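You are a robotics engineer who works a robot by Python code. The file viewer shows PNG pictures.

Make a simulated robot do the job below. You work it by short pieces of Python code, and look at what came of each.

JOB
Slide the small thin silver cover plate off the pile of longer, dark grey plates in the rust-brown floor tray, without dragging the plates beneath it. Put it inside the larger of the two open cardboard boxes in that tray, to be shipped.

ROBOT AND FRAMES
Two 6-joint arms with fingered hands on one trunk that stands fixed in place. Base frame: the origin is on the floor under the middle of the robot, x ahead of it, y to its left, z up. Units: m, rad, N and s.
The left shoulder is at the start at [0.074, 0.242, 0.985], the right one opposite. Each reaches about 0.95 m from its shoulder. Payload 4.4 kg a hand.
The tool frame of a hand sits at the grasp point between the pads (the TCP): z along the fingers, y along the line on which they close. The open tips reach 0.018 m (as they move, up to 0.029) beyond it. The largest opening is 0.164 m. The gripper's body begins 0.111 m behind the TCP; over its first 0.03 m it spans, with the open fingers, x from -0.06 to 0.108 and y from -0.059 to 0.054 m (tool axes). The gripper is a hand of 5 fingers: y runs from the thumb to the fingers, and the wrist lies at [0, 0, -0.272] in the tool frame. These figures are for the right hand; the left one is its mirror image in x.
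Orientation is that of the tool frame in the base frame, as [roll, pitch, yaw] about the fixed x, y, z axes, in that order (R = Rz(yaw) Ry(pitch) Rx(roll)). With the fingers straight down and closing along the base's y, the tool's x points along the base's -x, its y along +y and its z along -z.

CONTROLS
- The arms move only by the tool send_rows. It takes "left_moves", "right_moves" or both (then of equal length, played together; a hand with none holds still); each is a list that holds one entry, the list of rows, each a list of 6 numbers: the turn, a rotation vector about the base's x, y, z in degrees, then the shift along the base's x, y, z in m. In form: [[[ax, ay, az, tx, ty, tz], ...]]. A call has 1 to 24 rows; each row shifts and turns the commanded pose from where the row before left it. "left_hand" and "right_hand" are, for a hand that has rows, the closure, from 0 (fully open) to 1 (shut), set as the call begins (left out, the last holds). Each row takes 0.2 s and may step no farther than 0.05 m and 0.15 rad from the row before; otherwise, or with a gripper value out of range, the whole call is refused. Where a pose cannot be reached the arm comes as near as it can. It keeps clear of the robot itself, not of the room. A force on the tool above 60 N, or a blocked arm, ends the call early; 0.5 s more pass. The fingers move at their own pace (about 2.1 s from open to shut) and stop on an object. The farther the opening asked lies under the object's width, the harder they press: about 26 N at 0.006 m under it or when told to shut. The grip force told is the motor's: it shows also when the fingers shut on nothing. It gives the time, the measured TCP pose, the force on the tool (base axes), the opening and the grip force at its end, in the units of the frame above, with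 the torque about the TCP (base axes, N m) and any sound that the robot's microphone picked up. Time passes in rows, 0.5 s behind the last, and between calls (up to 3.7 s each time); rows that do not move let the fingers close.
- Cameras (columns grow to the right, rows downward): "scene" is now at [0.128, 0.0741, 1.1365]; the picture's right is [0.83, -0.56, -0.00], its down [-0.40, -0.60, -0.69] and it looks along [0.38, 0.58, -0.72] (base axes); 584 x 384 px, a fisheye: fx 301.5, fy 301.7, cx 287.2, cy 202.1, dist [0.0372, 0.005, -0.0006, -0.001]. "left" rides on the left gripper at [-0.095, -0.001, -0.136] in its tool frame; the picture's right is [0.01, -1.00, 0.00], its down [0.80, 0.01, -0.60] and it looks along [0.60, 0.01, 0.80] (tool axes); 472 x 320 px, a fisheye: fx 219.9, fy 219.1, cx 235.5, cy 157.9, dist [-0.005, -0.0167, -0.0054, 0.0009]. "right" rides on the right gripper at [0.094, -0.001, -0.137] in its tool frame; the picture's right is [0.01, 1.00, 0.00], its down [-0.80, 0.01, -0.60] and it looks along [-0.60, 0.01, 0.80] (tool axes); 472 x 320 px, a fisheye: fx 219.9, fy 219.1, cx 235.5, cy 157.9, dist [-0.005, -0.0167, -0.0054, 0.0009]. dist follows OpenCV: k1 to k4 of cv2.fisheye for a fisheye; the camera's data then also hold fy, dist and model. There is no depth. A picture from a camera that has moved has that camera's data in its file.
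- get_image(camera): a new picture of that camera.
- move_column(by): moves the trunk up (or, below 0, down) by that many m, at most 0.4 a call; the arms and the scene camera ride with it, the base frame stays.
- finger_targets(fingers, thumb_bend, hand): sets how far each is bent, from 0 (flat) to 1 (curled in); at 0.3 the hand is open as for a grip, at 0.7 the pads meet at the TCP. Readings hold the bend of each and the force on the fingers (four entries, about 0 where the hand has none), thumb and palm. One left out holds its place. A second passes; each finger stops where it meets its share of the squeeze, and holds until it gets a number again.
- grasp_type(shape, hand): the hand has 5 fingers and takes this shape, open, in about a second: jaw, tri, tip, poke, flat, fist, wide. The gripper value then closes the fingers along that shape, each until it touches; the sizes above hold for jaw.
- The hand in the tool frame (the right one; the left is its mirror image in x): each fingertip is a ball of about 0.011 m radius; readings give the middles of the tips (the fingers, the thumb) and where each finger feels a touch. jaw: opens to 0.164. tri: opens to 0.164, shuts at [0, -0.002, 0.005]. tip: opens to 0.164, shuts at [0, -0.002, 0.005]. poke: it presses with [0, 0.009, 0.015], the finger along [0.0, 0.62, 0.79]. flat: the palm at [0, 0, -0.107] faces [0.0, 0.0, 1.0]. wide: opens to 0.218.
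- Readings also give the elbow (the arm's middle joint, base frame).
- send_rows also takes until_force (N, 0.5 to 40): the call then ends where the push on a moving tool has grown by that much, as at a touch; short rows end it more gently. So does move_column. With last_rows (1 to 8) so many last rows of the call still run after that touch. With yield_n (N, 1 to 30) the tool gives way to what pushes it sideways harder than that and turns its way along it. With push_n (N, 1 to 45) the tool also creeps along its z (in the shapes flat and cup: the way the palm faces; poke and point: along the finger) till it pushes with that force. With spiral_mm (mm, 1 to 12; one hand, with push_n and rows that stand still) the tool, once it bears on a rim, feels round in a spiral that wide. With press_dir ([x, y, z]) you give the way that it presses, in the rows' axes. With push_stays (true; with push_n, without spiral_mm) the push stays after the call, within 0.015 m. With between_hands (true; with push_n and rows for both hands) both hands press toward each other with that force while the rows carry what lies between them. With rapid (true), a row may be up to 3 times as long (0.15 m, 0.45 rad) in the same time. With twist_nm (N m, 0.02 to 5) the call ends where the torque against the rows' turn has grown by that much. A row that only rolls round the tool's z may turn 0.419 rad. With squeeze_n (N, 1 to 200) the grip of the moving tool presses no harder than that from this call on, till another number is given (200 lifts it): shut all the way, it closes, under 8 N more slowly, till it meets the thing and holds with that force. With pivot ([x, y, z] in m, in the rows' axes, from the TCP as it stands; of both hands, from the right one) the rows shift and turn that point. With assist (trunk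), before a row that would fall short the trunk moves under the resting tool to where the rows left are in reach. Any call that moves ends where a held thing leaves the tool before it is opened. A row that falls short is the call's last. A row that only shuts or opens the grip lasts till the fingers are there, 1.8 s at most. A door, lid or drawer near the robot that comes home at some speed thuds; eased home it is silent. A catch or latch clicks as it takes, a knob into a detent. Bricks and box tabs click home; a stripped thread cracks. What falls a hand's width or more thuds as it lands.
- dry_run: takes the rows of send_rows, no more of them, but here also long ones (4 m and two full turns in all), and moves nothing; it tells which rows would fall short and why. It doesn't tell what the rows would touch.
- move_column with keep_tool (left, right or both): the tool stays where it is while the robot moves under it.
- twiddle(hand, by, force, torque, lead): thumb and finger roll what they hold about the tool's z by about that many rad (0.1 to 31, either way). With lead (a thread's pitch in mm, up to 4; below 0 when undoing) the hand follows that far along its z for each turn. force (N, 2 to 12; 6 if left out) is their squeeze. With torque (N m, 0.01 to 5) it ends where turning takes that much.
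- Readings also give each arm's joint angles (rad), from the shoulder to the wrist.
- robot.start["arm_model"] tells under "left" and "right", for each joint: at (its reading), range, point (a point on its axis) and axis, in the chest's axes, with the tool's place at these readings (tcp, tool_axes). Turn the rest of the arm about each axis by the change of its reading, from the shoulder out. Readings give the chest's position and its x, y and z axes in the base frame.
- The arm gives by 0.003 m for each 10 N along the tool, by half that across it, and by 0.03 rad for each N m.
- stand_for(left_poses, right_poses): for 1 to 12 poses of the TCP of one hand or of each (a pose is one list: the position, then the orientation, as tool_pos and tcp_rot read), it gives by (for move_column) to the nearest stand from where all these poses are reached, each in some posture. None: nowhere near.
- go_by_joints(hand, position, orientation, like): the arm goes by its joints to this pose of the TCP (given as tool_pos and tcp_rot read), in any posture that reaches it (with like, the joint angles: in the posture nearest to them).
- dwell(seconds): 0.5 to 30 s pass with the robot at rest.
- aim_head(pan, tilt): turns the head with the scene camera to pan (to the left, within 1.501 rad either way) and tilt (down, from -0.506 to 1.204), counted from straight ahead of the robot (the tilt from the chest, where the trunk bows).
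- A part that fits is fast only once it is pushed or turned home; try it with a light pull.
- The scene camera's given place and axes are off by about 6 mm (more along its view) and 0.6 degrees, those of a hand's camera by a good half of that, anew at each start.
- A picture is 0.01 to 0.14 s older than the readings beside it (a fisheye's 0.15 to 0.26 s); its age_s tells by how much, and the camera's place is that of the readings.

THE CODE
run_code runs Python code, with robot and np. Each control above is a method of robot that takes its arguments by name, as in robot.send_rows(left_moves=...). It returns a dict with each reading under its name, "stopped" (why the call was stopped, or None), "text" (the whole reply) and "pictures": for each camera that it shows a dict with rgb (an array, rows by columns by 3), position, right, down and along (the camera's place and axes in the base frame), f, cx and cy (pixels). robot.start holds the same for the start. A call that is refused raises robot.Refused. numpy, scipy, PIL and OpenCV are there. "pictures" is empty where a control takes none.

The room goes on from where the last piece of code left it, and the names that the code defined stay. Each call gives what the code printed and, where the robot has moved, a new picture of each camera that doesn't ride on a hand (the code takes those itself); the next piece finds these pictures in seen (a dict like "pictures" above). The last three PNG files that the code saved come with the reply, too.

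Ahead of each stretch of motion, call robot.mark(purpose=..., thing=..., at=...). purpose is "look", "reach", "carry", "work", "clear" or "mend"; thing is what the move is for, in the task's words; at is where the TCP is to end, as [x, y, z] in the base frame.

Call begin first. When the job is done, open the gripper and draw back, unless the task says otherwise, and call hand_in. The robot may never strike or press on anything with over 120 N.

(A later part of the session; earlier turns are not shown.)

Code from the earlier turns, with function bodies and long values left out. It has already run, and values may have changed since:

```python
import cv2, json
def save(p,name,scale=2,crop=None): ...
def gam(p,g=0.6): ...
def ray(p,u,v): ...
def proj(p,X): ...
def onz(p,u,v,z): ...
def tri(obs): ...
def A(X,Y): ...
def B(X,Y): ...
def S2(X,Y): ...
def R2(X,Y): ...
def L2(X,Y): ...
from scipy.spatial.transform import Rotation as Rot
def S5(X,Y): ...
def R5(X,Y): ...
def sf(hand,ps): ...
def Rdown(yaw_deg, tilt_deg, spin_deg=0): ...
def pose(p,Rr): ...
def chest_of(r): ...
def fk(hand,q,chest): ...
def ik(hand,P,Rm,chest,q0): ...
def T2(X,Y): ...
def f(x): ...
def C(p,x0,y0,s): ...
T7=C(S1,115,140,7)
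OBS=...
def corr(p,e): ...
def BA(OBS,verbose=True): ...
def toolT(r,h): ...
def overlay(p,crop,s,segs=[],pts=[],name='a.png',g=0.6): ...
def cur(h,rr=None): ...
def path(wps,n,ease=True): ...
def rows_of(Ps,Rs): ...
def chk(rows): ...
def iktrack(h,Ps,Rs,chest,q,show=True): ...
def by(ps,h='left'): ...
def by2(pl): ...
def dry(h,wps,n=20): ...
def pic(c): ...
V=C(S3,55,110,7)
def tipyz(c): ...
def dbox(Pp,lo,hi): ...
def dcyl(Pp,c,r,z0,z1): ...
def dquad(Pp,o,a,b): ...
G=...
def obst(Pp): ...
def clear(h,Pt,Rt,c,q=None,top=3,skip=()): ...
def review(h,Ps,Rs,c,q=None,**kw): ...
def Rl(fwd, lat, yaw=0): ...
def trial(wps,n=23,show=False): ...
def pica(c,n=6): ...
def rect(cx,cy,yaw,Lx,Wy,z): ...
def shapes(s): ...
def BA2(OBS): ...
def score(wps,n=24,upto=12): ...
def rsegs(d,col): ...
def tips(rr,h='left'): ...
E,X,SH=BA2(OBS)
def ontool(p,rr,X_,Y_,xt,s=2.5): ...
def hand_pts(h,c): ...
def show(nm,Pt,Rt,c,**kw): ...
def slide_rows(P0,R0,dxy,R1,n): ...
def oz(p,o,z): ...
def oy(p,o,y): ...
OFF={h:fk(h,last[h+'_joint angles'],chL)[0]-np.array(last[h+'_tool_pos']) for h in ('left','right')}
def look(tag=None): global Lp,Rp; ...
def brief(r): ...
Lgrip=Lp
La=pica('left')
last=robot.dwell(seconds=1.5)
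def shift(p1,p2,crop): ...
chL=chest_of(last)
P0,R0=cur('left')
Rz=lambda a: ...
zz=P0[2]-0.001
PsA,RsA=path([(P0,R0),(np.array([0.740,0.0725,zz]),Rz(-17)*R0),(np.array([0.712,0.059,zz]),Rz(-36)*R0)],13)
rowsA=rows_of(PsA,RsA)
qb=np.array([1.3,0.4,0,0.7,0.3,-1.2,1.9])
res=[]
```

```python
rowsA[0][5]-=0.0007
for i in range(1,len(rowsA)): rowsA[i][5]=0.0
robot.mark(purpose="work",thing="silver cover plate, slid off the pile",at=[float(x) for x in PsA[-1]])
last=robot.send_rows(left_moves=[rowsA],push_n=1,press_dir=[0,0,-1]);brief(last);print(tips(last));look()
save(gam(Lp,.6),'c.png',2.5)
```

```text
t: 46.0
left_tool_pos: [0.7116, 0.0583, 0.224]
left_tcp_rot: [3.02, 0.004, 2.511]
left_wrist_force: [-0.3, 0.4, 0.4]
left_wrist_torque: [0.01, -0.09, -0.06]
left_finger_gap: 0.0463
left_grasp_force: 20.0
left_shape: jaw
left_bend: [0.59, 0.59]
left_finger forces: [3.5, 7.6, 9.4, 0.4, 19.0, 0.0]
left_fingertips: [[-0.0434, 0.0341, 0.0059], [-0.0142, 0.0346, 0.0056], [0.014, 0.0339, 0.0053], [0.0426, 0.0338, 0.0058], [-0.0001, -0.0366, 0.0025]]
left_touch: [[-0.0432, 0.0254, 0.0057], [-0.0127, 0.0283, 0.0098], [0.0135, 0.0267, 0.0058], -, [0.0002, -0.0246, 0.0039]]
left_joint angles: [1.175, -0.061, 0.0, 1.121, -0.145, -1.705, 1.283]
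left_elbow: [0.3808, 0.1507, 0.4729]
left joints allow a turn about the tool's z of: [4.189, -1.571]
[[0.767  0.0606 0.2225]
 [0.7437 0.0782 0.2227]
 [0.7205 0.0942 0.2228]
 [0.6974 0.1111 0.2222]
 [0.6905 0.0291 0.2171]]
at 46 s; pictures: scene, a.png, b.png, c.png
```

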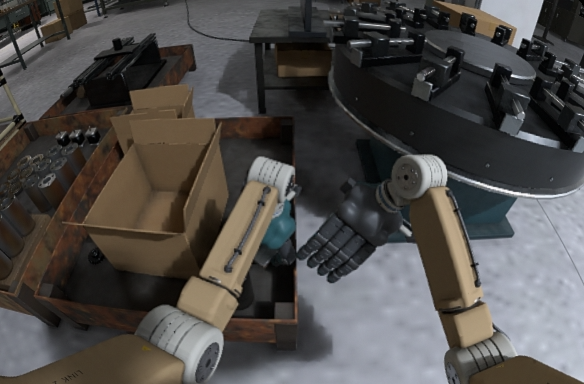

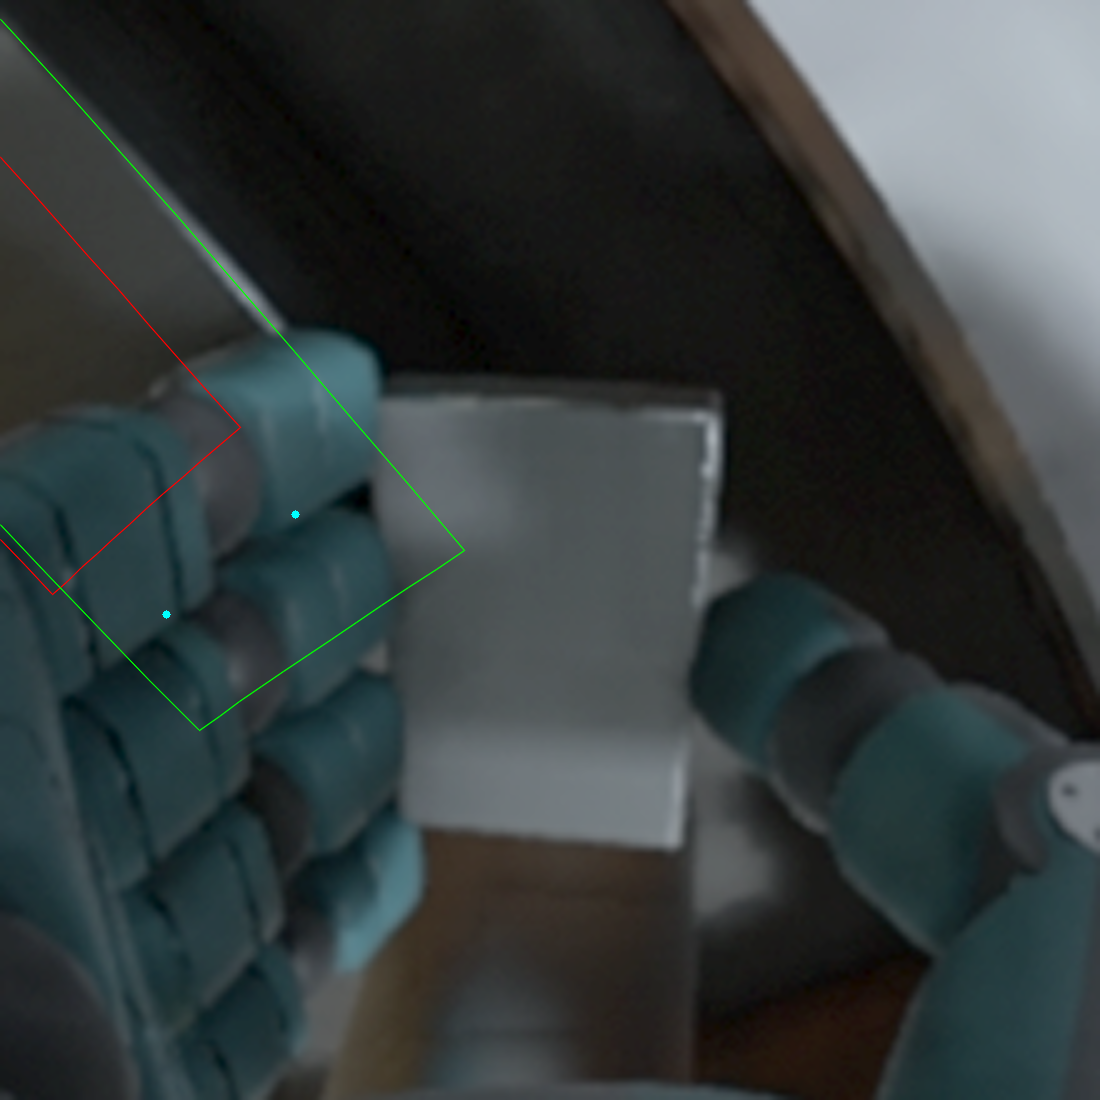

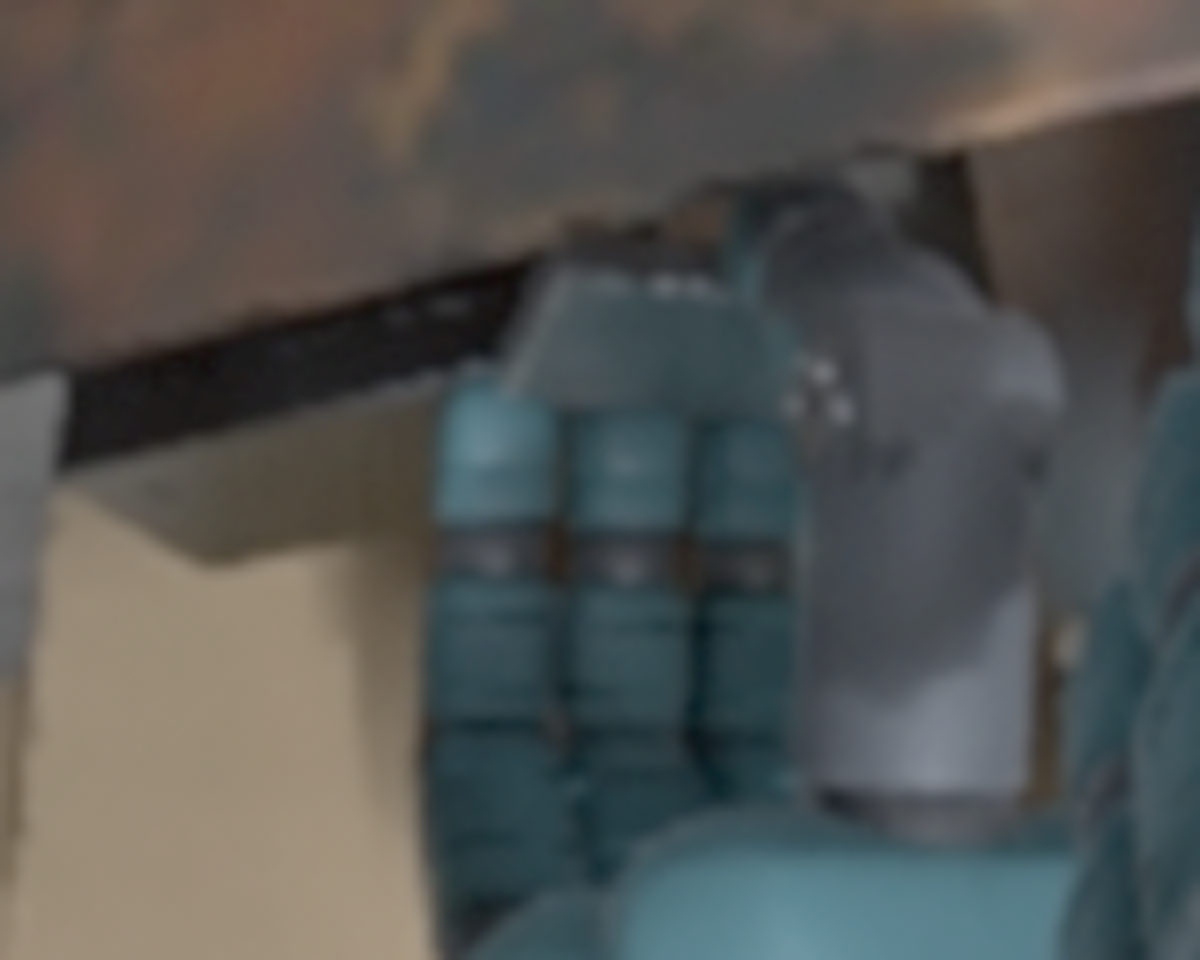

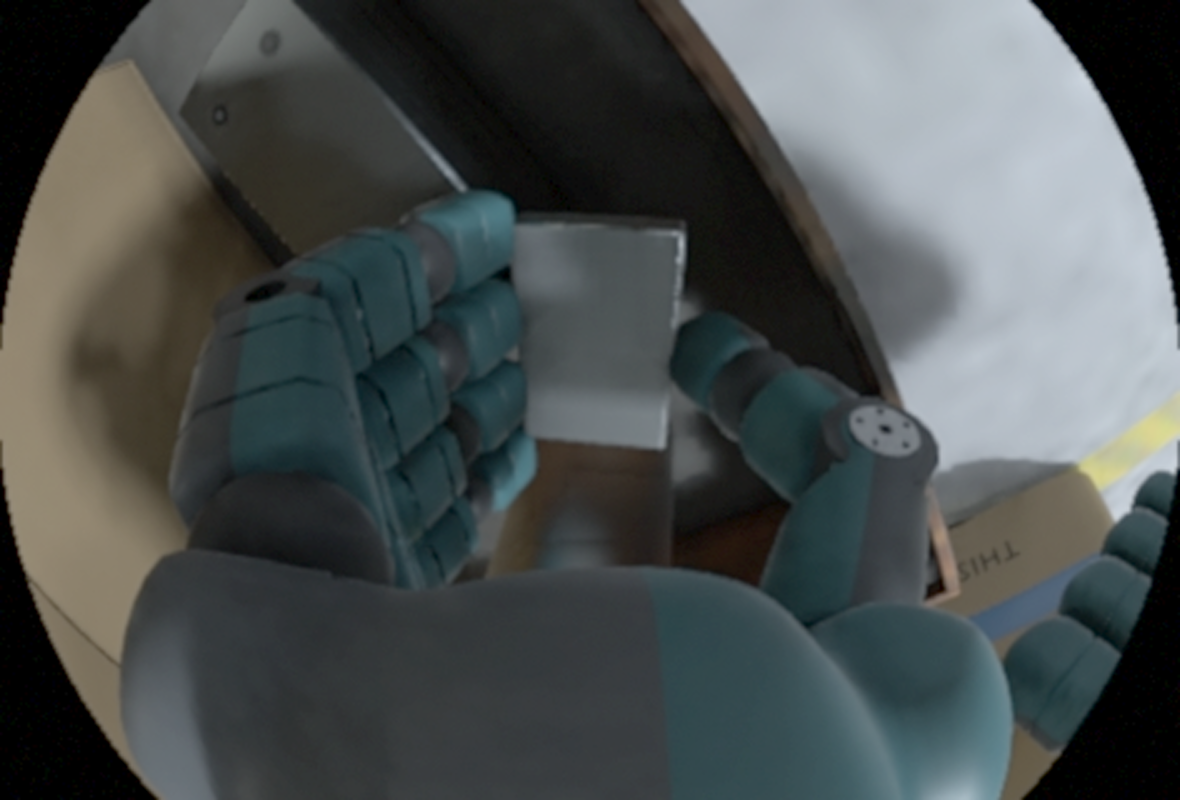

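```python
chL=chest_of(last);P0,R0=cur('left');OFF['left']=fk('left',last['left_joint angles'],chL)[0]-P0
P1=P0+[-0.008,-0.0055,0.0004];R1=Rz(-7)*R0
Pa,Ra=path([(P0,R0),(P1,R1)],2,False)
Pin=np.array([0.835,0.345,0.34]);Rin=Rl(20,0,-3)
Pb,Rb=path([(P1,R1),(np.array([0.722,0.060,0.29]),Rl(4,7,-36)),(np.array([0.785,0.083,0.41]),Rl(24,6,-17)),(np.array([0.818,0.14,0.512]),Rl(38,3,-5)),(np.array([0.83,0.25,0.525]),Rl(38,0,-3)),(np.array([0.835,0.338,0.465]),Rl(31,0,-3)),(Pin,Rin)],22)
Pc=np.vstack([Pa,Pb[1:]]);Rc_=Rot.concatenate([Ra,Rb[1:]])
review('left',Pc,Rc_,0.72,top=2,skip=('pile',))
rowsC=rows_of(Pc,Rc_);print(chk(rowsC))
d=robot.dry_run(left_moves=[rowsC])['text'];print(d)
```

```text
0 [0.712 0.058 0.224] [ 1.18 -0.06  1.11 -0.13 -1.71  1.28] 0.0 [(0.009, 'wallR', 'thumb'), (0.022, 'cyl_low', 'fing')]
1 [0.708 0.056 0.224] [ 1.17 -0.07  1.13 -0.14 -1.71  1.22] 0.0 [(0.009, 'wallR', 'thumb'), (0.021, 'cyl_low', 'fing')]
2 [0.704 0.053 0.224] [ 1.15 -0.08  1.16 -0.15 -1.72  1.16] 0.0 [(0.009, 'wallR', 'thumb'), (0.021, 'cyl_low', 'fing')]
3 [0.706 0.054 0.237] [ 1.16 -0.07  1.19 -0.14 -1.74  1.18] 0.0 [(0.016, 'wallR', 'thumb'), (0.023, 'cyl_low', 'fing')]
4 [0.711 0.056 0.254] [ 1.17 -0.06  1.23 -0.13 -1.78  1.2 ] 0.0 [(0.025, 'cyl_low', 'fing'), (0.025, 'cyl_top', 'body')]
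5 [0.717 0.058 0.274] [ 1.18 -0.05  1.27 -0.11 -1.81  1.23] 0.0 [(0.029, 'cyl_low', 'fing'), (0.035, 'cyl_top', 'body')]
6 [0.725 0.061 0.298] [ 1.19 -0.03  1.32 -0.09 -1.84  1.28] 0.0 [(0.038, 'cyl_low', 'fing'), (0.049, 'cyl_top', 'fing')]
7 [0.738 0.065 0.324] [ 1.2  -0.01  1.39 -0.07 -1.85  1.34] 0.0 [(0.058, 'cyl_low', 'fing'), (0.061, 'cyl_top', 'fing')]
8 [0.754 0.07  0.353] [ 1.21  0.02  1.44 -0.05 -1.84  1.41] 0.0 [(0.053, 'flapR', 'fing'), (0.074, 'cyl_top', 'fing')]
9 [0.772 0.076 0.383] [ 1.22  0.05  1.5  -0.02 -1.83  1.49] 0.0 [(0.04, 'flapR', 'fing'), (0.084, 'boxR', 'fing')]
10 [0.787 0.085 0.416] [ 1.24  0.08  1.56 -0.01 -1.82  1.57] 0.0 [(0.033, 'flapR', 'fing'), (0.091, 'boxR', 'fing')]
11 [0.8   0.099 0.456] [ 1.26  0.12  1.61  0.02 -1.83  1.64] 0.0 [(0.038, 'flapR', 'fing'), (0.103, 'boxR', 'fing')]
12 [0.811 0.12  0.495] [ 1.28  0.18  1.67  0.05 -1.83  1.71] 0.0 [(0.041, 'flapR', 'fing'), (0.12, 'boxR', 'fing')]
13 [0.819 0.145 0.514] [ 1.27  0.25  1.72  0.09 -1.8   1.78] 0.0 [(0.041, 'flapR', 'fing'), (0.126, 'boxR', 'fing')]
14 [0.825 0.185 0.521] [ 1.26  0.38  1.72  0.22 -1.79  1.82] 0.0 [(0.048, 'flapR', 'fing'), (0.126, 'boxR', 'fing')]
15 [0.828 0.23  0.524] [ 1.23  0.51  1.71  0.37 -1.75  1.86] 0.0 [(0.076, 'flapR', 'fing'), (0.136, 'boxR', 'fing')]
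16 [0.831 0.269 0.522] [ 1.22  0.62  1.67  0.48 -1.71  1.86] 0.0 [(0.08, 'flapR', 'thumb'), (0.149, 'boxR', 'fing')]
17 [0.834 0.308 0.502] [ 1.19  0.7   1.59  0.57 -1.66  1.83] 0.0 [(0.085, 'flapR', 'thumb'), (0.144, 'boxR', 'thumb')]
18 [0.835 0.334 0.475] [ 1.17  0.73  1.52  0.61 -1.62  1.78] 0.0 [(0.086, 'flapR', 'thumb'), (0.131, 'boxR', 'thumb')]
19 [0.835 0.34  0.451] [ 1.17  0.71  1.46  0.6  -1.61  1.75] 0.0 [(0.074, 'flapR', 'thumb'), (0.114, 'boxR', 'thumb')]
20 [0.835 0.342 0.425] [ 1.17  0.69  1.4   0.58 -1.6   1.72] 0.0 [(0.063, 'flapR', 'thumb'), (0.097, 'boxR', 'thumb')]
21 [0.835 0.344 0.399] [ 1.17  0.66  1.33  0.56 -1.59  1.69] 0.0 [(0.057, 'flapR', 'thumb'), (0.082, 'boxR', 'thumb')]
22 [0.835 0.345 0.376] [ 1.18  0.64  1.27  0.54 -1.56  1.66] 0.0 [(0.052, 'flapR', 'thumb'), (0.068, 'boxR', 'thumb')]
23 [0.835 0.345 0.356] [ 1.18  0.62  1.21  0.52 -1.54  1.64] 0.0 [(0.047, 'flapR', 'thumb'), (0.054, 'boxR', 'thumb')]
24 [0.835 0.345 0.34 ] [ 1.19  0.6   1.17  0.51 -1.53  1.62] 0.0 [(0.043, 'flapR', 'thumb'), (0.045, 'boxR', 'thumb')]
(24, np.float64(0.0452), np.float64(0.12))
every row is in reach
left fingertips at the last pose, as now bent (base frame): [[0.88, 0.377, 0.349], [0.852, 0.378, 0.339], [0.826, 0.379, 0.329], [0.799, 0.381, 0.319], [0.834, 0.309, 0.337]]
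at 46 s; pictures: scene
```

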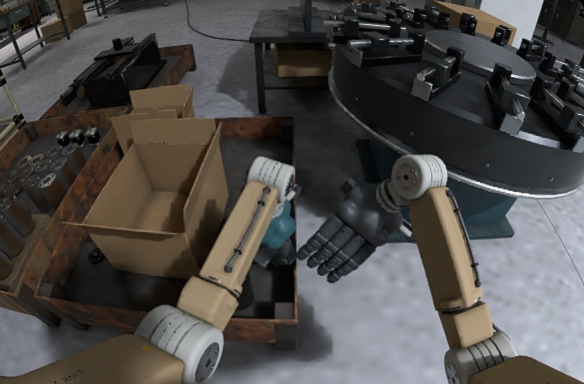

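```python
robot.mark(purpose="carry",thing="silver cover plate into the larger cardboard box",at=[0.828,0.345,0.18])
last=robot.send_rows(left_moves=[rowsC]);brief(last)
Lp=pica('left');Rp=pica('right');Sp=pica('scene')
save(gam(Lp,.6),'a.png',2.5);save(gam(Rp,.6),'b.png',8,(190,100,340,220));save(gam(Sp,.7),'c.png',4.5,(40,60,320,330))
```

```text
t: 51.8
left_tool_pos: [0.8349, 0.3446, 0.3392]
left_tcp_rot: [-3.135, 0.347, 3.088]
left_wrist_force: [0.8, -0.6, -0.9]
left_wrist_torque: [-0.02, 0.0, 0.0]
left_finger_gap: 0.046
left_grasp_force: 19.9
left_shape: jaw
left_bend: [0.59, 0.59]
left_finger forces: [2.6, 5.4, 10.5, 0.4, 18.5, 0.1]
left_fingertips: [[-0.0434, 0.0341, 0.0059], [-0.0142, 0.0346, 0.0056], [0.014, 0.0339, 0.0053], [0.0426, 0.0338, 0.0058], [-0.0001, -0.0366, 0.0025]]
left_touch: [[-0.0432, 0.0248, 0.0053], [-0.0143, 0.0251, 0.006], [0.0146, 0.0261, 0.0066], -, [-0.0002, -0.025, 0.0032]]
left_joint angles: [1.176, 0.606, 0.0, 1.185, 0.511, -1.525, 1.625]
left_elbow: [0.4192, 0.3705, 0.5297]
left joints allow a turn about the tool's z of: [4.538, -1.396]
at 52 s; pictures: scene, a.png, b.png, c.png
```

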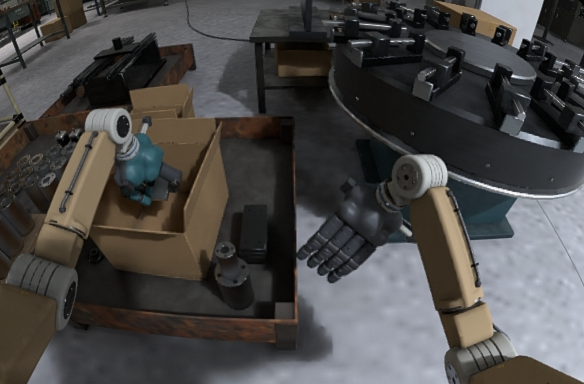

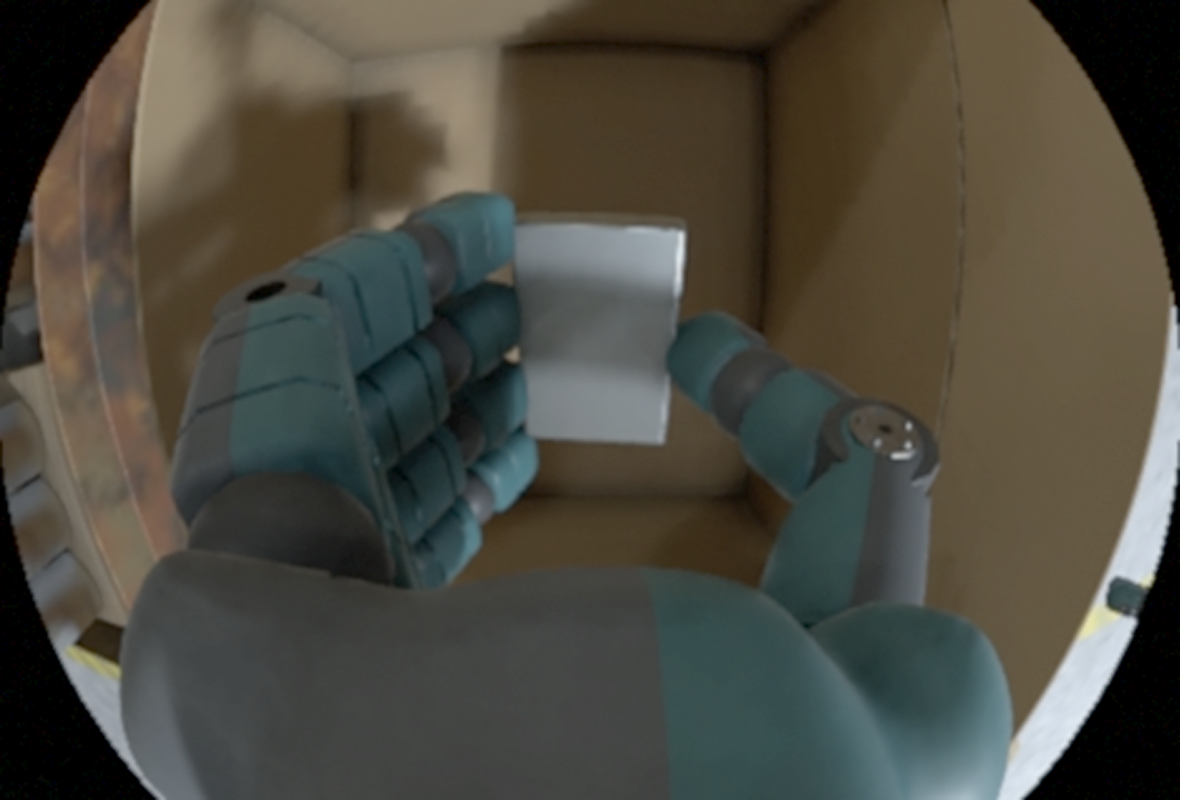

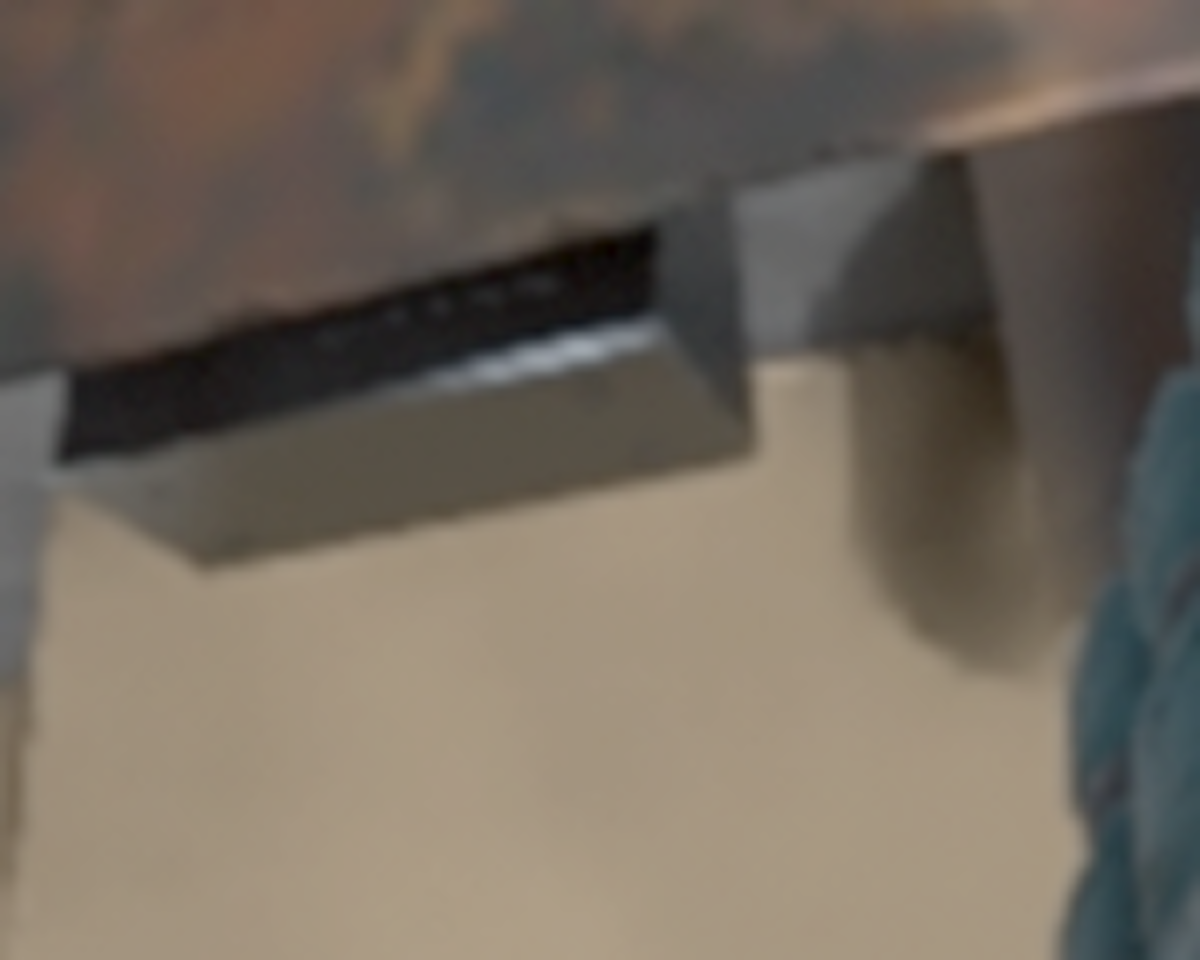

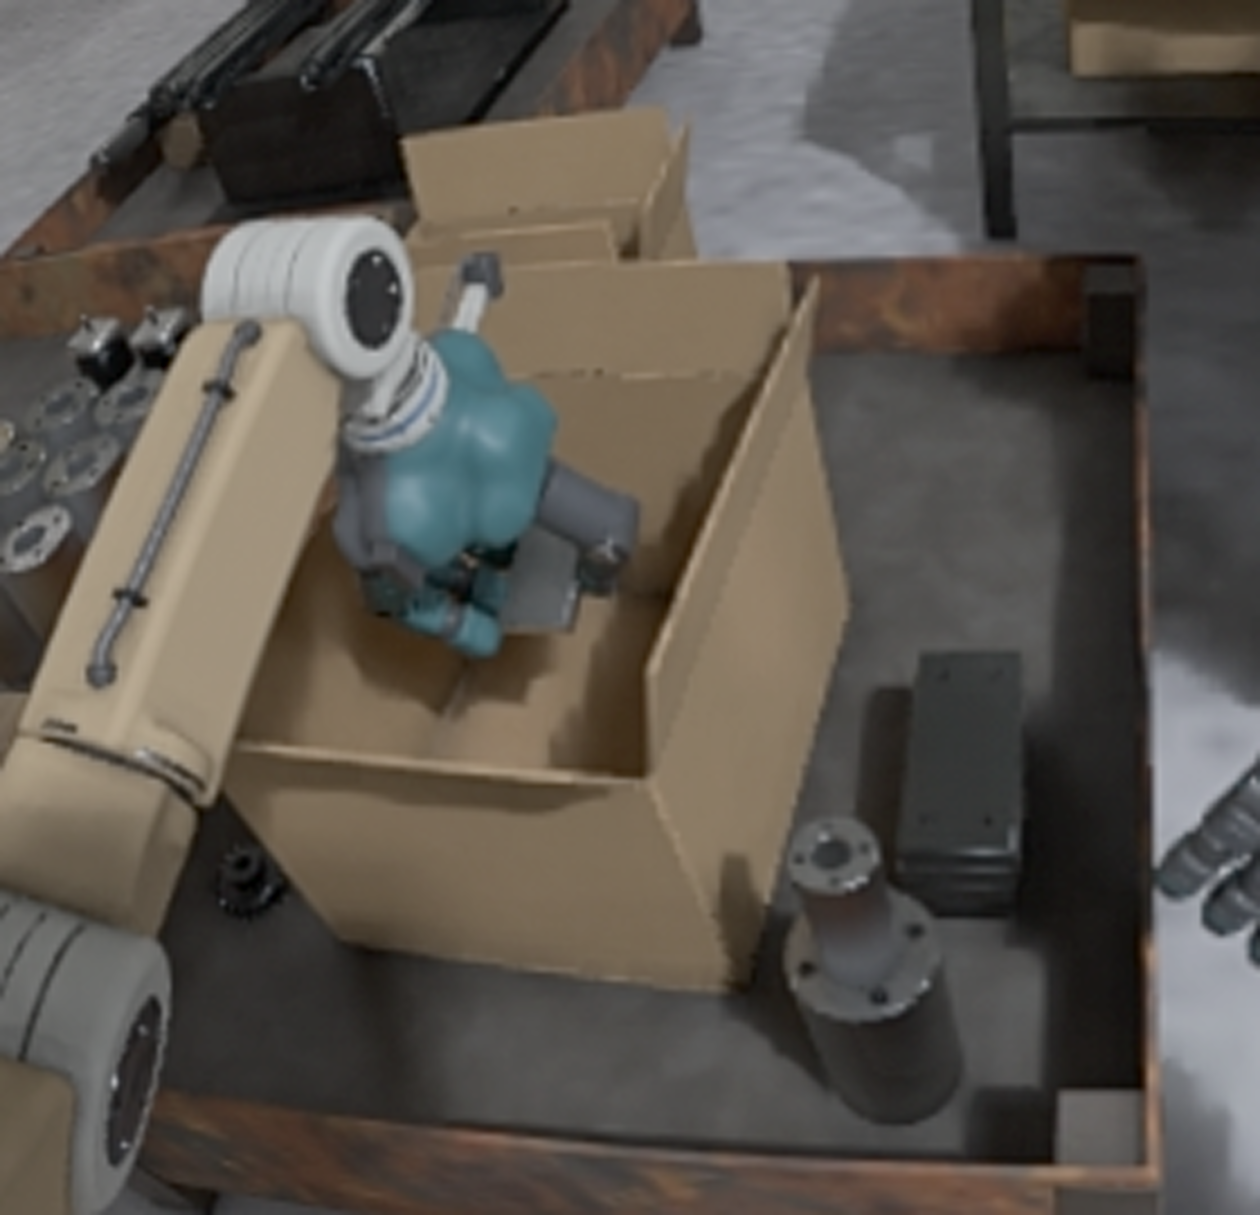

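```python
chL=chest_of(last);P0,R0=cur('left');OFF['left']=fk('left',last['left_joint angles'],chL)[0]-P0
Lcp=corr(Lp,E['left']);Wq=C(Lp,0,0,2.5)
cc=lambda o:(corr(o[0],E[o[0]['cam']]),o[1],o[2])
print('in_fl',tri([cc(Wq(352,62))]+[cc(o) for o in OBS['in_fl']]))
for z in (0.13,0.14,0.15): print(z,[oz(Lcp,Wq(*px),z) for px in [(352,62),(766,55),(748,497),(540,497)]])
# near flap top edge: plane from the scene view, rays from the first right-hand view
def plane(o1,o2):
    a,d1=ray(*cc(o1));_,d2=ray(*cc(o2));n=np.cross(d1,d2);return a,n/np.linalg.norm(n)
for nm,pl in [('S3',plane(V(55,783),V(780,853))),('S1',plane(T7(65,755),T7(570,815))),('S',plane(S5(125,432),S5(430,760)))]:
    a,n=pl
    out=[]
    for px in [(840,347),(1000,420),(1142,507)]:
        o,d=ray(*cc(R5(*px)));out.append(o+d*((a-o)@n)/(d@n))
    print(nm,out)
```

```text
in_fl (array([1.0169, 0.4958, 0.1483]), [0.0007, 0.0009, 0.0039, 0.0039])
0.13 [array([1.0247, 0.5043, 0.13  ]), array([1.0009, 0.2075, 0.13  ]), array([0.6638, 0.2315, 0.13  ]), array([0.6788, 0.3949, 0.13  ])]
0.14 [array([1.0206, 0.5001, 0.14  ]), array([0.9975, 0.2112, 0.14  ]), array([0.6694, 0.2345, 0.14  ]), array([0.6839, 0.3936, 0.14  ])]
0.15 [array([1.0166, 0.4959, 0.15  ]), array([0.9941, 0.2148, 0.15  ]), array([0.6749, 0.2375, 0.15  ]), array([0.6891, 0.3923, 0.15  ])]
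S3 [array([0.6186, 0.2321, 0.4247]), array([0.6265, 0.3474, 0.4241]), array([0.6408, 0.5185, 0.4196])]
S1 [array([0.6191, 0.235 , 0.4215]), array([0.6266, 0.3482, 0.4234]), array([0.6404, 0.5147, 0.4219])]
S [array([0.6186, 0.2322, 0.4246]), array([0.6267, 0.3486, 0.4231]), array([0.6414, 0.5232, 0.4168])]
at 52 s; pictures: none, as the robot has not moved
```

```python
G['floor']=0.14;G['nr']=np.array([0.669,0.232,0.352]);G['nl']=np.array([0.691,0.523,0.352]);G['fr']=np.array([0.999,0.208,0.352]);G['fl']=np.array([1.022,0.50,0.352])
res=[]
for t in (8,12,16):
 for lat in (0,7):
  for x in np.arange(0.79,0.86,0.005):
    for y in (0.34,):
     for dz in (0,0.01):
      Rr=Rl(t,lat,-4);z=0.14+0.019*np.cos(np.radians(t))+0.05*np.sin(np.radians(t))+dz
      Pp=np.array([x,y,z]);qq,e=ik('left',Pp+OFF['left'],Rr.as_matrix(),chL,qb)
      if e<1e-4 and 0.49<qq[3]<0.6:
          c=clear('left',Pp,Rr,0.62,qq,top=2,skip=('boxfloor',));res.append((dz,c[0][0],t,lat,round(float(x),3),y,round(float(z),3),round(float(qq[3]),2),c))
for r_ in sorted(res,reverse=True): print(r_)
```

```text
(0.01, 0.022, 16, 0, 0.845, 0.34, 0.182, 0.49, [(0.022, 'flapN', 'forearm'), (0.032, 'boxR', 'thumb')])
(0.01, 0.022, 8, 7, 0.815, 0.34, 0.176, 0.5, [(0.022, 'flapN', 'forearm'), (0.025, 'boxR', 'thumb')])
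(0.01, 0.02, 16, 7, 0.85, 0.34, 0.182, 0.51, [(0.02, 'flapN', 'forearm'), (0.027, 'boxR', 'thumb')])
(0.01, 0.02, 12, 0, 0.825, 0.34, 0.179, 0.53, [(0.02, 'flapN', 'forearm'), (0.03, 'boxR', 'thumb')])
(0.01, 0.019, 8, 0, 0.805, 0.34, 0.176, 0.56, [(0.019, 'flapN', 'forearm'), (0.029, 'boxR', 'thumb')])
(0.01, 0.018, 12, 7, 0.83, 0.34, 0.179, 0.55, [(0.018, 'flapN', 'forearm'), (0.026, 'boxR', 'thumb')])
(0.01, 0.017, 16, 0, 0.84, 0.34, 0.182, 0.57, [(0.017, 'flapN', 'forearm'), (0.032, 'boxR', 'thumb')])
(0.01, 0.016, 12, 0, 0.82, 0.34, 0.179, 0.6, [(0.016, 'flapN', 'forearm'), (0.03, 'boxR', 'thumb')])
(0.01, 0.016, 8, 7, 0.81, 0.34, 0.176, 0.57, [(0.016, 'flapN', 'forearm'), (0.024, 'boxR', 'thumb')])
(0.01, 0.014, 16, 7, 0.845, 0.34, 0.182, 0.58, [(0.014, 'flapN', 'forearm'), (0.027, 'boxR', 'thumb')])
(0, 0.013, 16, 0, 0.84, 0.34, 0.172, 0.49, [(0.013, 'flapN', 'forearm'), (0.032, 'boxR', 'thumb')])
(0, 0.013, 8, 7, 0.81, 0.34, 0.166, 0.5, [(0.013, 'flapN', 'forearm'), (0.024, 'boxR', 'thumb')])
(0, 0.012, 12, 0, 0.82, 0.34, 0.169, 0.53, [(0.012, 'flapN', 'forearm'), (0.03, 'boxR', 'thumb')])
(0, 0.011, 16, 7, 0.845, 0.34, 0.172, 0.51, [(0.011, 'flapN', 'forearm'), (0.027, 'boxR', 'thumb')])
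(0, 0.011, 8, 0, 0.8, 0.34, 0.166, 0.56, [(0.011, 'flapN', 'forearm'), (0.029, 'boxR', 'thumb')])
(0, 0.01, 12, 7, 0.825, 0.34, 0.169, 0.55, [(0.01, 'flapN', 'forearm'), (0.026, 'boxR', 'thumb')])
(0, 0.009, 16, 0, 0.835, 0.34, 0.172, 0.56, [(0.009, 'flapN', 'forearm'), (0.031, 'boxR', 'thumb')])
(0, 0.008, 8, 7, 0.805, 0.34, 0.166, 0.57, [(0.008, 'flapN', 'forearm'), (0.024, 'boxR', 'thumb')])
(0, 0.007, 12, 0, 0.815, 0.34, 0.169, 0.6, [(0.007, 'flapN', 'forearm'), (0.03, 'boxR', 'thumb')])
(0, 0.006, 16, 7, 0.84, 0.34, 0.172, 0.58, [(0.006, 'flapN', 'forearm'), (0.027, 'boxR', 'thumb')])
at 52 s; pictures: none, as the robot has not moved
```

```python
Rp_=Rl(9,3,-4);Pm=np.array([0.817,0.342,0.20]);Pe=np.array([0.807,0.342,0.168])
Pd,Rd=path([(P0,R0),(Pm,Rp_)],8);Pf,Rf=path([(Pm,Rp_),(Pe,Rp_)],9,False)
review('left',np.vstack([Pd,Pf[1:]]),Rot.concatenate([Rd,Rf[1:]]),0.72,top=3)
rD=rows_of(Pd,Rd);rF=rows_of(Pf,Rf);print(chk(rD))
d=robot.dry_run(left_moves=[rD+rF])['text'];print(d)
if 'every row' in d:
    robot.mark(purpose="carry",thing="silver cover plate onto the floor of the larger box",at=[float(x) for x in Pe])
    last=robot.send_rows(left_moves=[rD]);brief(last)
    Lp=pica('left');Sp=pica('scene');save(gam(Lp,.6),'a.png',2.5);save(gam(Sp,.7),'c.png',4.5,(40,60,320,330))
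```

```text
0 [0.835 0.345 0.339] [ 1.18  0.61  1.17  0.51 -1.53  1.62] 0.0 [(0.043, 'flapR', 'thumb'), (0.044, 'boxR', 'thumb'), (0.082, 'boxN', 'fing')]
1 [0.834 0.344 0.33 ] [ 1.18  0.6   1.15  0.5  -1.52  1.61] 0.0 [(0.04, 'boxR', 'thumb'), (0.04, 'flapR', 'thumb'), (0.079, 'boxN', 'fing')]
2 [0.832 0.344 0.314] [ 1.19  0.58  1.11  0.48 -1.51  1.6 ] 0.0 [(0.036, 'boxR', 'thumb'), (0.036, 'flapR', 'thumb'), (0.073, 'flapN', 'body')]
3 [0.829 0.344 0.293] [ 1.19  0.56  1.05  0.45 -1.49  1.58] 0.0 [(0.035, 'boxR', 'thumb'), (0.037, 'flapR', 'thumb'), (0.063, 'boxN', 'body')]
4 [0.826 0.343 0.27 ] [ 1.21  0.53  0.97  0.43 -1.45  1.56] 0.0 [(0.034, 'boxR', 'thumb'), (0.045, 'flapR', 'thumb'), (0.056, 'boxN', 'body')]
5 [0.823 0.343 0.246] [ 1.23  0.51  0.88  0.4  -1.42  1.53] 0.0 [(0.033, 'boxR', 'thumb'), (0.051, 'flapN', 'forearm'), (0.052, 'boxN', 'body')]
6 [0.82  0.342 0.225] [ 1.25  0.49  0.79  0.37 -1.37  1.51] 0.0 [(0.032, 'boxR', 'thumb'), (0.041, 'flapN', 'forearm'), (0.05, 'boxN', 'body')]
7 [0.818 0.342 0.21 ] [ 1.28  0.47  0.7   0.35 -1.33  1.49] 0.0 [(0.031, 'boxR', 'thumb'), (0.035, 'flapN', 'forearm'), (0.044, 'boxfloor', 'fing')]
8 [0.817 0.342 0.2  ] [ 1.3   0.47  0.64  0.34 -1.31  1.48] 0.0 [(0.031, 'boxR', 'thumb'), (0.032, 'flapN', 'forearm'), (0.035, 'boxfloor', 'fing')]
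9 [0.816 0.342 0.196] [ 1.3   0.46  0.63  0.34 -1.3   1.48] 0.0 [(0.03, 'flapN', 'forearm'), (0.031, 'boxR', 'thumb'), (0.032, 'boxfloor', 'fing')]
10 [0.815 0.342 0.193] [ 1.29  0.46  0.62  0.34 -1.29  1.48] 0.0 [(0.027, 'flapN', 'forearm'), (0.028, 'boxfloor', 'fing'), (0.031, 'boxR', 'thumb')]
11 [0.814 0.342 0.189] [ 1.29  0.46  0.62  0.34 -1.28  1.48] 0.0 [(0.024, 'boxfloor', 'fing'), (0.025, 'flapN', 'forearm'), (0.031, 'boxR', 'thumb')]
12 [0.813 0.342 0.186] [ 1.29  0.46  0.61  0.34 -1.27  1.48] 0.0 [(0.021, 'boxfloor', 'fing'), (0.022, 'flapN', 'forearm'), (0.031, 'boxR', 'thumb')]
13 [0.811 0.342 0.182] [ 1.29  0.46  0.6   0.34 -1.26  1.48] 0.0 [(0.017, 'boxfloor', 'fing'), (0.02, 'flapN', 'forearm'), (0.03, 'boxR', 'thumb')]
14 [0.81  0.342 0.179] [ 1.29  0.45  0.6   0.34 -1.25  1.48] 0.0 [(0.014, 'boxfloor', 'fing'), (0.018, 'flapN', 'forearm'), (0.03, 'boxR', 'thumb')]
15 [0.809 0.342 0.175] [ 1.29  0.45  0.59  0.34 -1.24  1.47] 0.0 [(0.01, 'boxfloor', 'fing'), (0.015, 'flapN', 'forearm'), (0.03, 'boxR', 'thumb')]
16 [0.808 0.342 0.172] [ 1.28  0.45  0.58  0.34 -1.23  1.47] 0.0 [(0.007, 'boxfloor', 'fing'), (0.013, 'flapN', 'forearm'), (0.03, 'boxR', 'thumb')]
17 [0.807 0.342 0.168] [ 1.28  0.45  0.57  0.34 -1.22  1.47] 0.0 [(0.003, 'boxfloor', 'fing'), (0.011, 'flapN', 'forearm'), (0.03, 'boxR', 'thumb')]
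(8, np.float64(0.0236), np.float64(0.033))
every row is in reach
left fingertips at the last pose, as now bent (base frame): [[0.853, 0.373, 0.171], [0.825, 0.375, 0.166], [0.797, 0.377, 0.162], [0.769, 0.38, 0.158], [0.806, 0.306, 0.163]]
t: 54.0
left_tool_pos: [0.8145, 0.3431, 0.1997]
left_tcp_rot: [3.088, 0.155, 3.065]
left_wrist_force: [0.3, 0.3, -1.3]
left_wrist_torque: [0.04, 0.01, 0.01]
left_finger_gap: 0.046
left_grasp_force: 20.3
left_shape: jaw
left_bend: [0.59, 0.59]
left_finger forces: [2.5, 5.5, 10.5, 0.3, 18.5, 0.0]
left_fingertips: [[-0.0434, 0.0341, 0.0059], [-0.0142, 0.0346, 0.0056], [0.014, 0.0339, 0.0053], [0.0426, 0.0338, 0.0058], [-0.0001, -0.0366, 0.0025]]
left_touch: [[-0.0432, 0.0239, 0.0053], [-0.0136, 0.0252, 0.0059], [0.0141, 0.0268, 0.0059], -, [-0.0001, -0.0246, 0.0034]]
left_joint angles: [1.281, 0.468, 0.0, 0.668, 0.342, -1.312, 1.492]
left_elbow: [0.4419, 0.3113, 0.5361]
left joints allow a turn about the tool's z of: [4.363, -1.396]
at 54 s; pictures: scene, a.png, c.png
```

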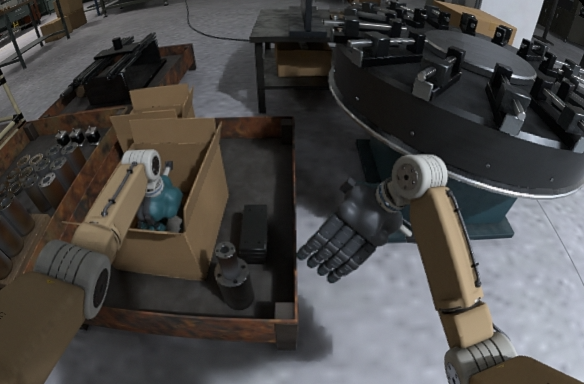

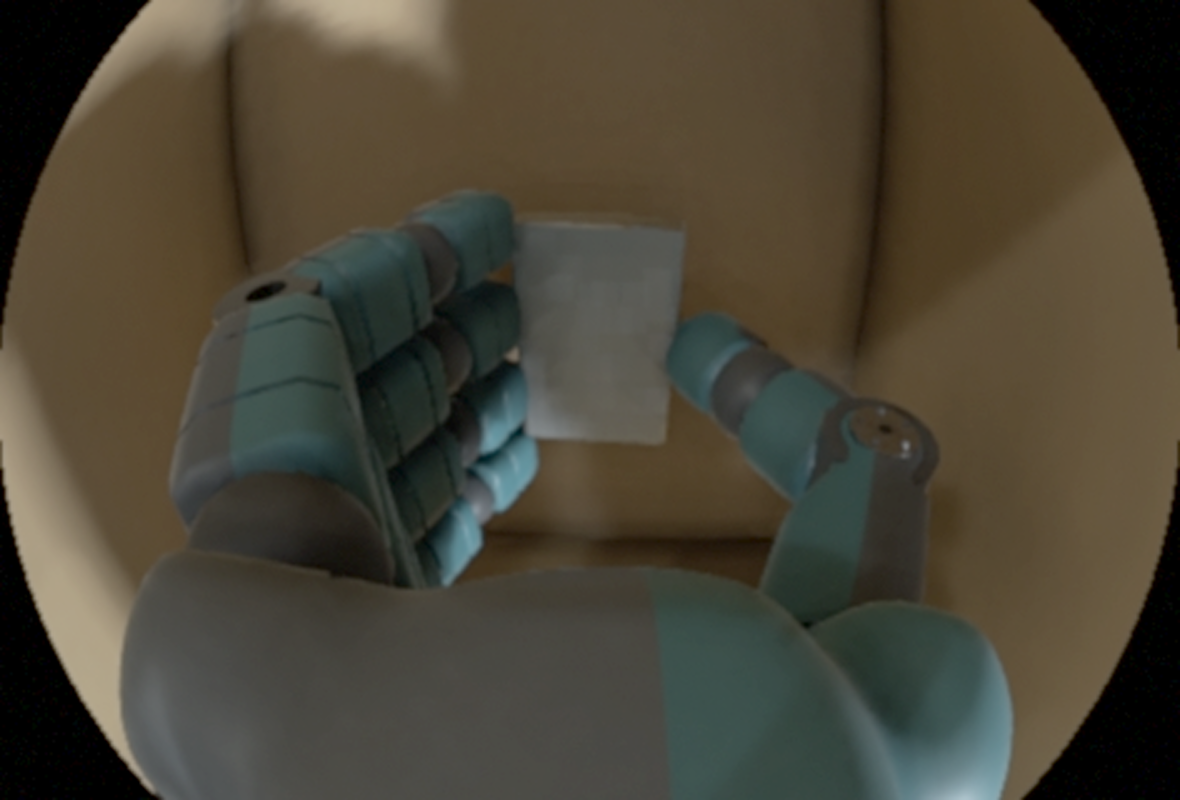

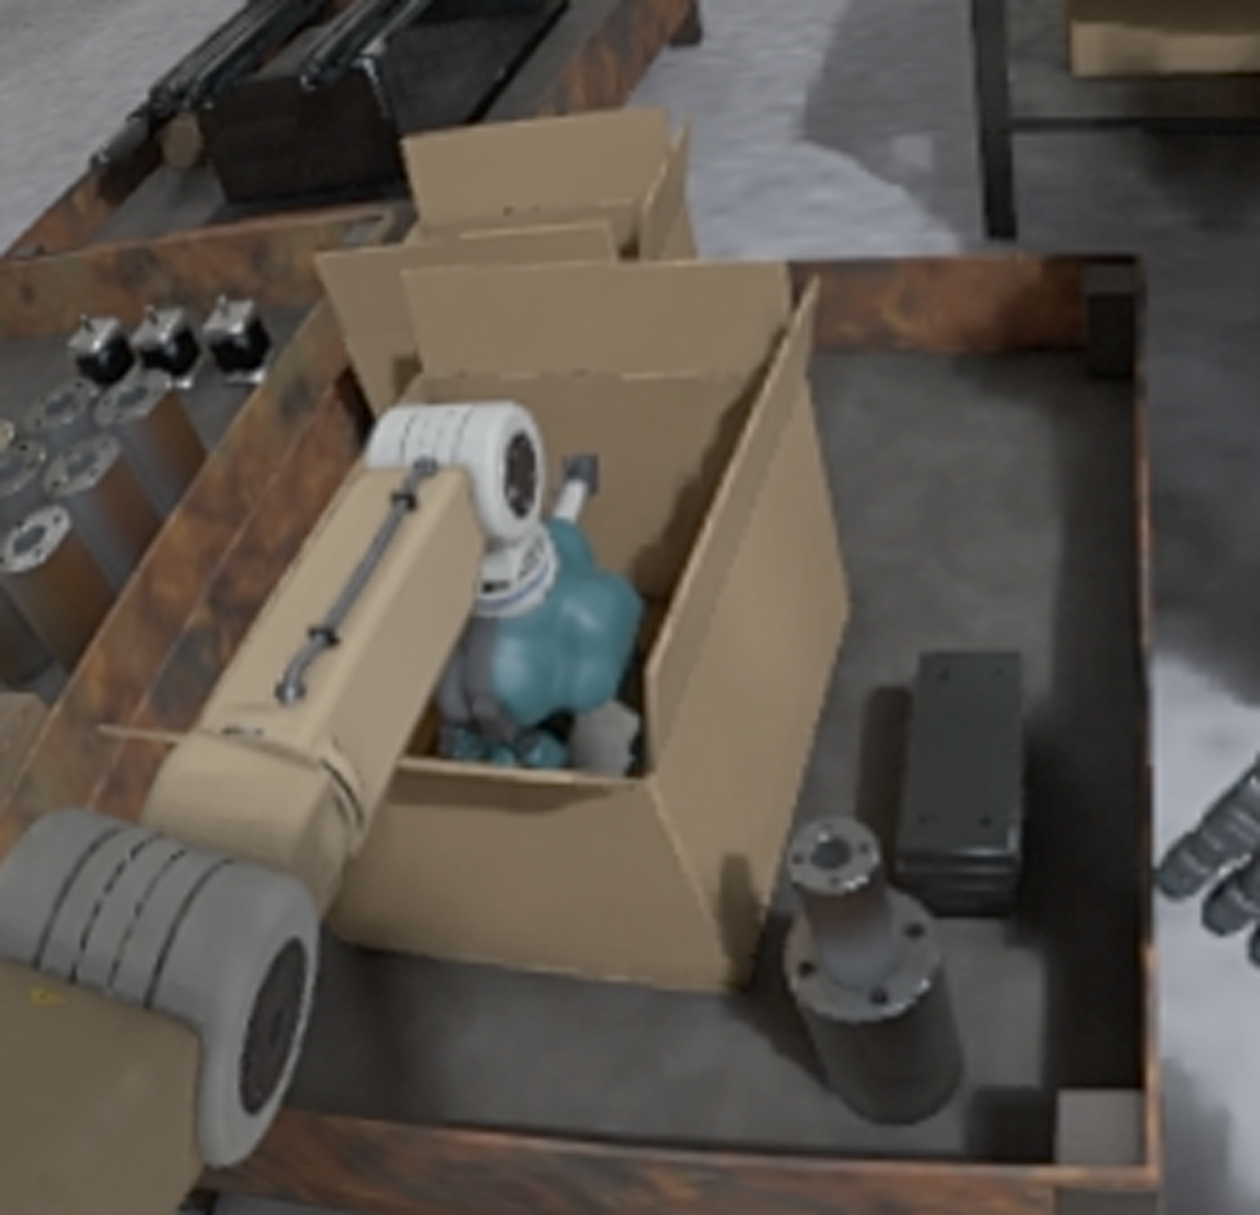

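```python
chL=chest_of(last);P0,R0=cur('left');OFF['left']=fk('left',last['left_joint angles'],chL)[0]-P0
_,_,jp,ax=fk('left',last['left_joint angles'],chL);jp=jp-OFF['left'];u=(jp[5]-jp[4])/np.linalg.norm(jp[5]-jp[4]);w=ax[5];v=np.cross(u,w);v*=np.sign(v[2])
print(jp[3],jp[4],jp[5],u,w,v)
Sc=corr(Sp,E['scene']);Wc=C(Sp,40,60,4.5)
for nm,px in [('low edge',(476,600)),('low edge',(420,715)),('low edge',(365,830)),('top right',(465,478)),('top right',(322,745)),('top left',(362,470)),('top left',(195,730))]:
    o,d=ray(Sc,*Wc(*px)[1:]);n=np.cross(d,u);n/=np.linalg.norm(n);dist=(o-jp[5])@n
    A_=np.array([d,-u,-n]).T;t=np.linalg.solve(A_,jp[5]-o)
    print(nm,round(dist,4),'n in (w,v)',round(n@w,2),round(n@v,2),'along',round(t[1],3))
fp=np.array([0.626,0.325,0.424]);r_=fp-jp[5];print('flap in forearm frame',r_@u,r_@w,r_@v)
```

```text
[0.4471 0.3147 0.5259] [0.5483 0.3277 0.4879] [0.7693 0.3309 0.4676] [ 0.9957  0.0144 -0.0913] [ 0.0106 -0.999  -0.0436] [ 0.0918 -0.0425  0.9948]
low edge 0.0401 n in (w,v) 0.81 -0.58 along -0.068
low edge 0.04 n in (w,v) 0.81 -0.58 along -0.144
low edge 0.0391 n in (w,v) 0.81 -0.58 along -0.209
top right 0.0066 n in (w,v) 0.77 -0.63 along 0.003
top right 0.0082 n in (w,v) 0.77 -0.63 along -0.181
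top left -0.039 n in (w,v) 0.71 -0.7 along -0.034
top left -0.04 n in (w,v) 0.71 -0.71 along -0.207
flap in forearm frame -0.13883542749963243 0.006296269339587607 -0.056276930971975406
at 54 s; pictures: none, as the robot has not moved
```

```python
def flapgap(qq):
    _,_,jp,ax=fk('left',qq,chL);jp=jp-OFF['left'];u=(jp[5]-jp[4])/np.linalg.norm(jp[5]-jp[4]);w=ax[5];v=np.cross(u,w);v*=np.sign(v[2])
    F=np.linspace([0.6186,0.232,0.4245],[0.6408,0.5185,0.421],60)-jp[5];m=np.abs(F@w)<0.032
    return float((-(F@v)[m]).min()-0.032)
qc=np.array(last['left_joint angles']);print('now',flapgap(qc))
for t in (4,6,9):
  for z in (0.185,0.178,0.172):
    for x in np.arange(0.78,0.83,0.004):
      Rr=Rl(t,3,-4);Pp=np.array([x,0.343,z]);qq,e=ik('left',Pp+OFF['left'],Rr.as_matrix(),chL,qc)
      if e<1e-4 and 0.5<qq[3]<0.57:
        corner=(Pp+Rr.apply([0.037,0.025,0.0175]))[2]
        print(t,z,round(x,3),'q4',round(qq[3],2),'gap',round(flapgap(qq),4),'plate low',round(corner,3),clear('left',Pp,Rr,0.62,None,top=2,skip=('boxfloor',)))
```

```text
now 0.02373855189253258
4 0.185 0.796 q4 0.52 gap 0.0253 plate low 0.166 [(0.029, 'boxR', 'thumb'), (0.04, 'boxN', 'body')]
4 0.178 0.792 q4 0.53 gap 0.0186 plate low 0.159 [(0.029, 'boxR', 'thumb'), (0.036, 'boxN', 'body')]
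4 0.172 0.788 q4 0.54 gap 0.0124 plate low 0.153 [(0.029, 'boxR', 'thumb'), (0.032, 'boxN', 'body')]
6 0.185 0.804 q4 0.53 gap 0.0236 plate low 0.165 [(0.03, 'boxR', 'thumb'), (0.042, 'boxN', 'body')]
6 0.178 0.8 q4 0.54 gap 0.017 plate low 0.158 [(0.029, 'boxR', 'thumb'), (0.038, 'boxN', 'body')]
6 0.172 0.796 q4 0.56 gap 0.0108 plate low 0.152 [(0.029, 'boxR', 'thumb'), (0.034, 'boxN', 'body')]
9 0.185 0.816 q4 0.55 gap 0.0212 plate low 0.163 [(0.031, 'boxR', 'thumb'), (0.046, 'boxN', 'body')]
9 0.178 0.812 q4 0.56 gap 0.0147 plate low 0.156 [(0.03, 'boxR', 'thumb'), (0.042, 'boxN', 'body')]
9 0.172 0.808 q4 0.57 gap 0.0085 plate low 0.15 [(0.03, 'boxR', 'thumb'), (0.038, 'boxN', 'body')]
9 0.172 0.812 q4 0.51 gap 0.0128 plate low 0.15 [(0.03, 'boxR', 'thumb'), (0.042, 'boxN', 'body')]
at 54 s; pictures: none, as the robot has not moved
```

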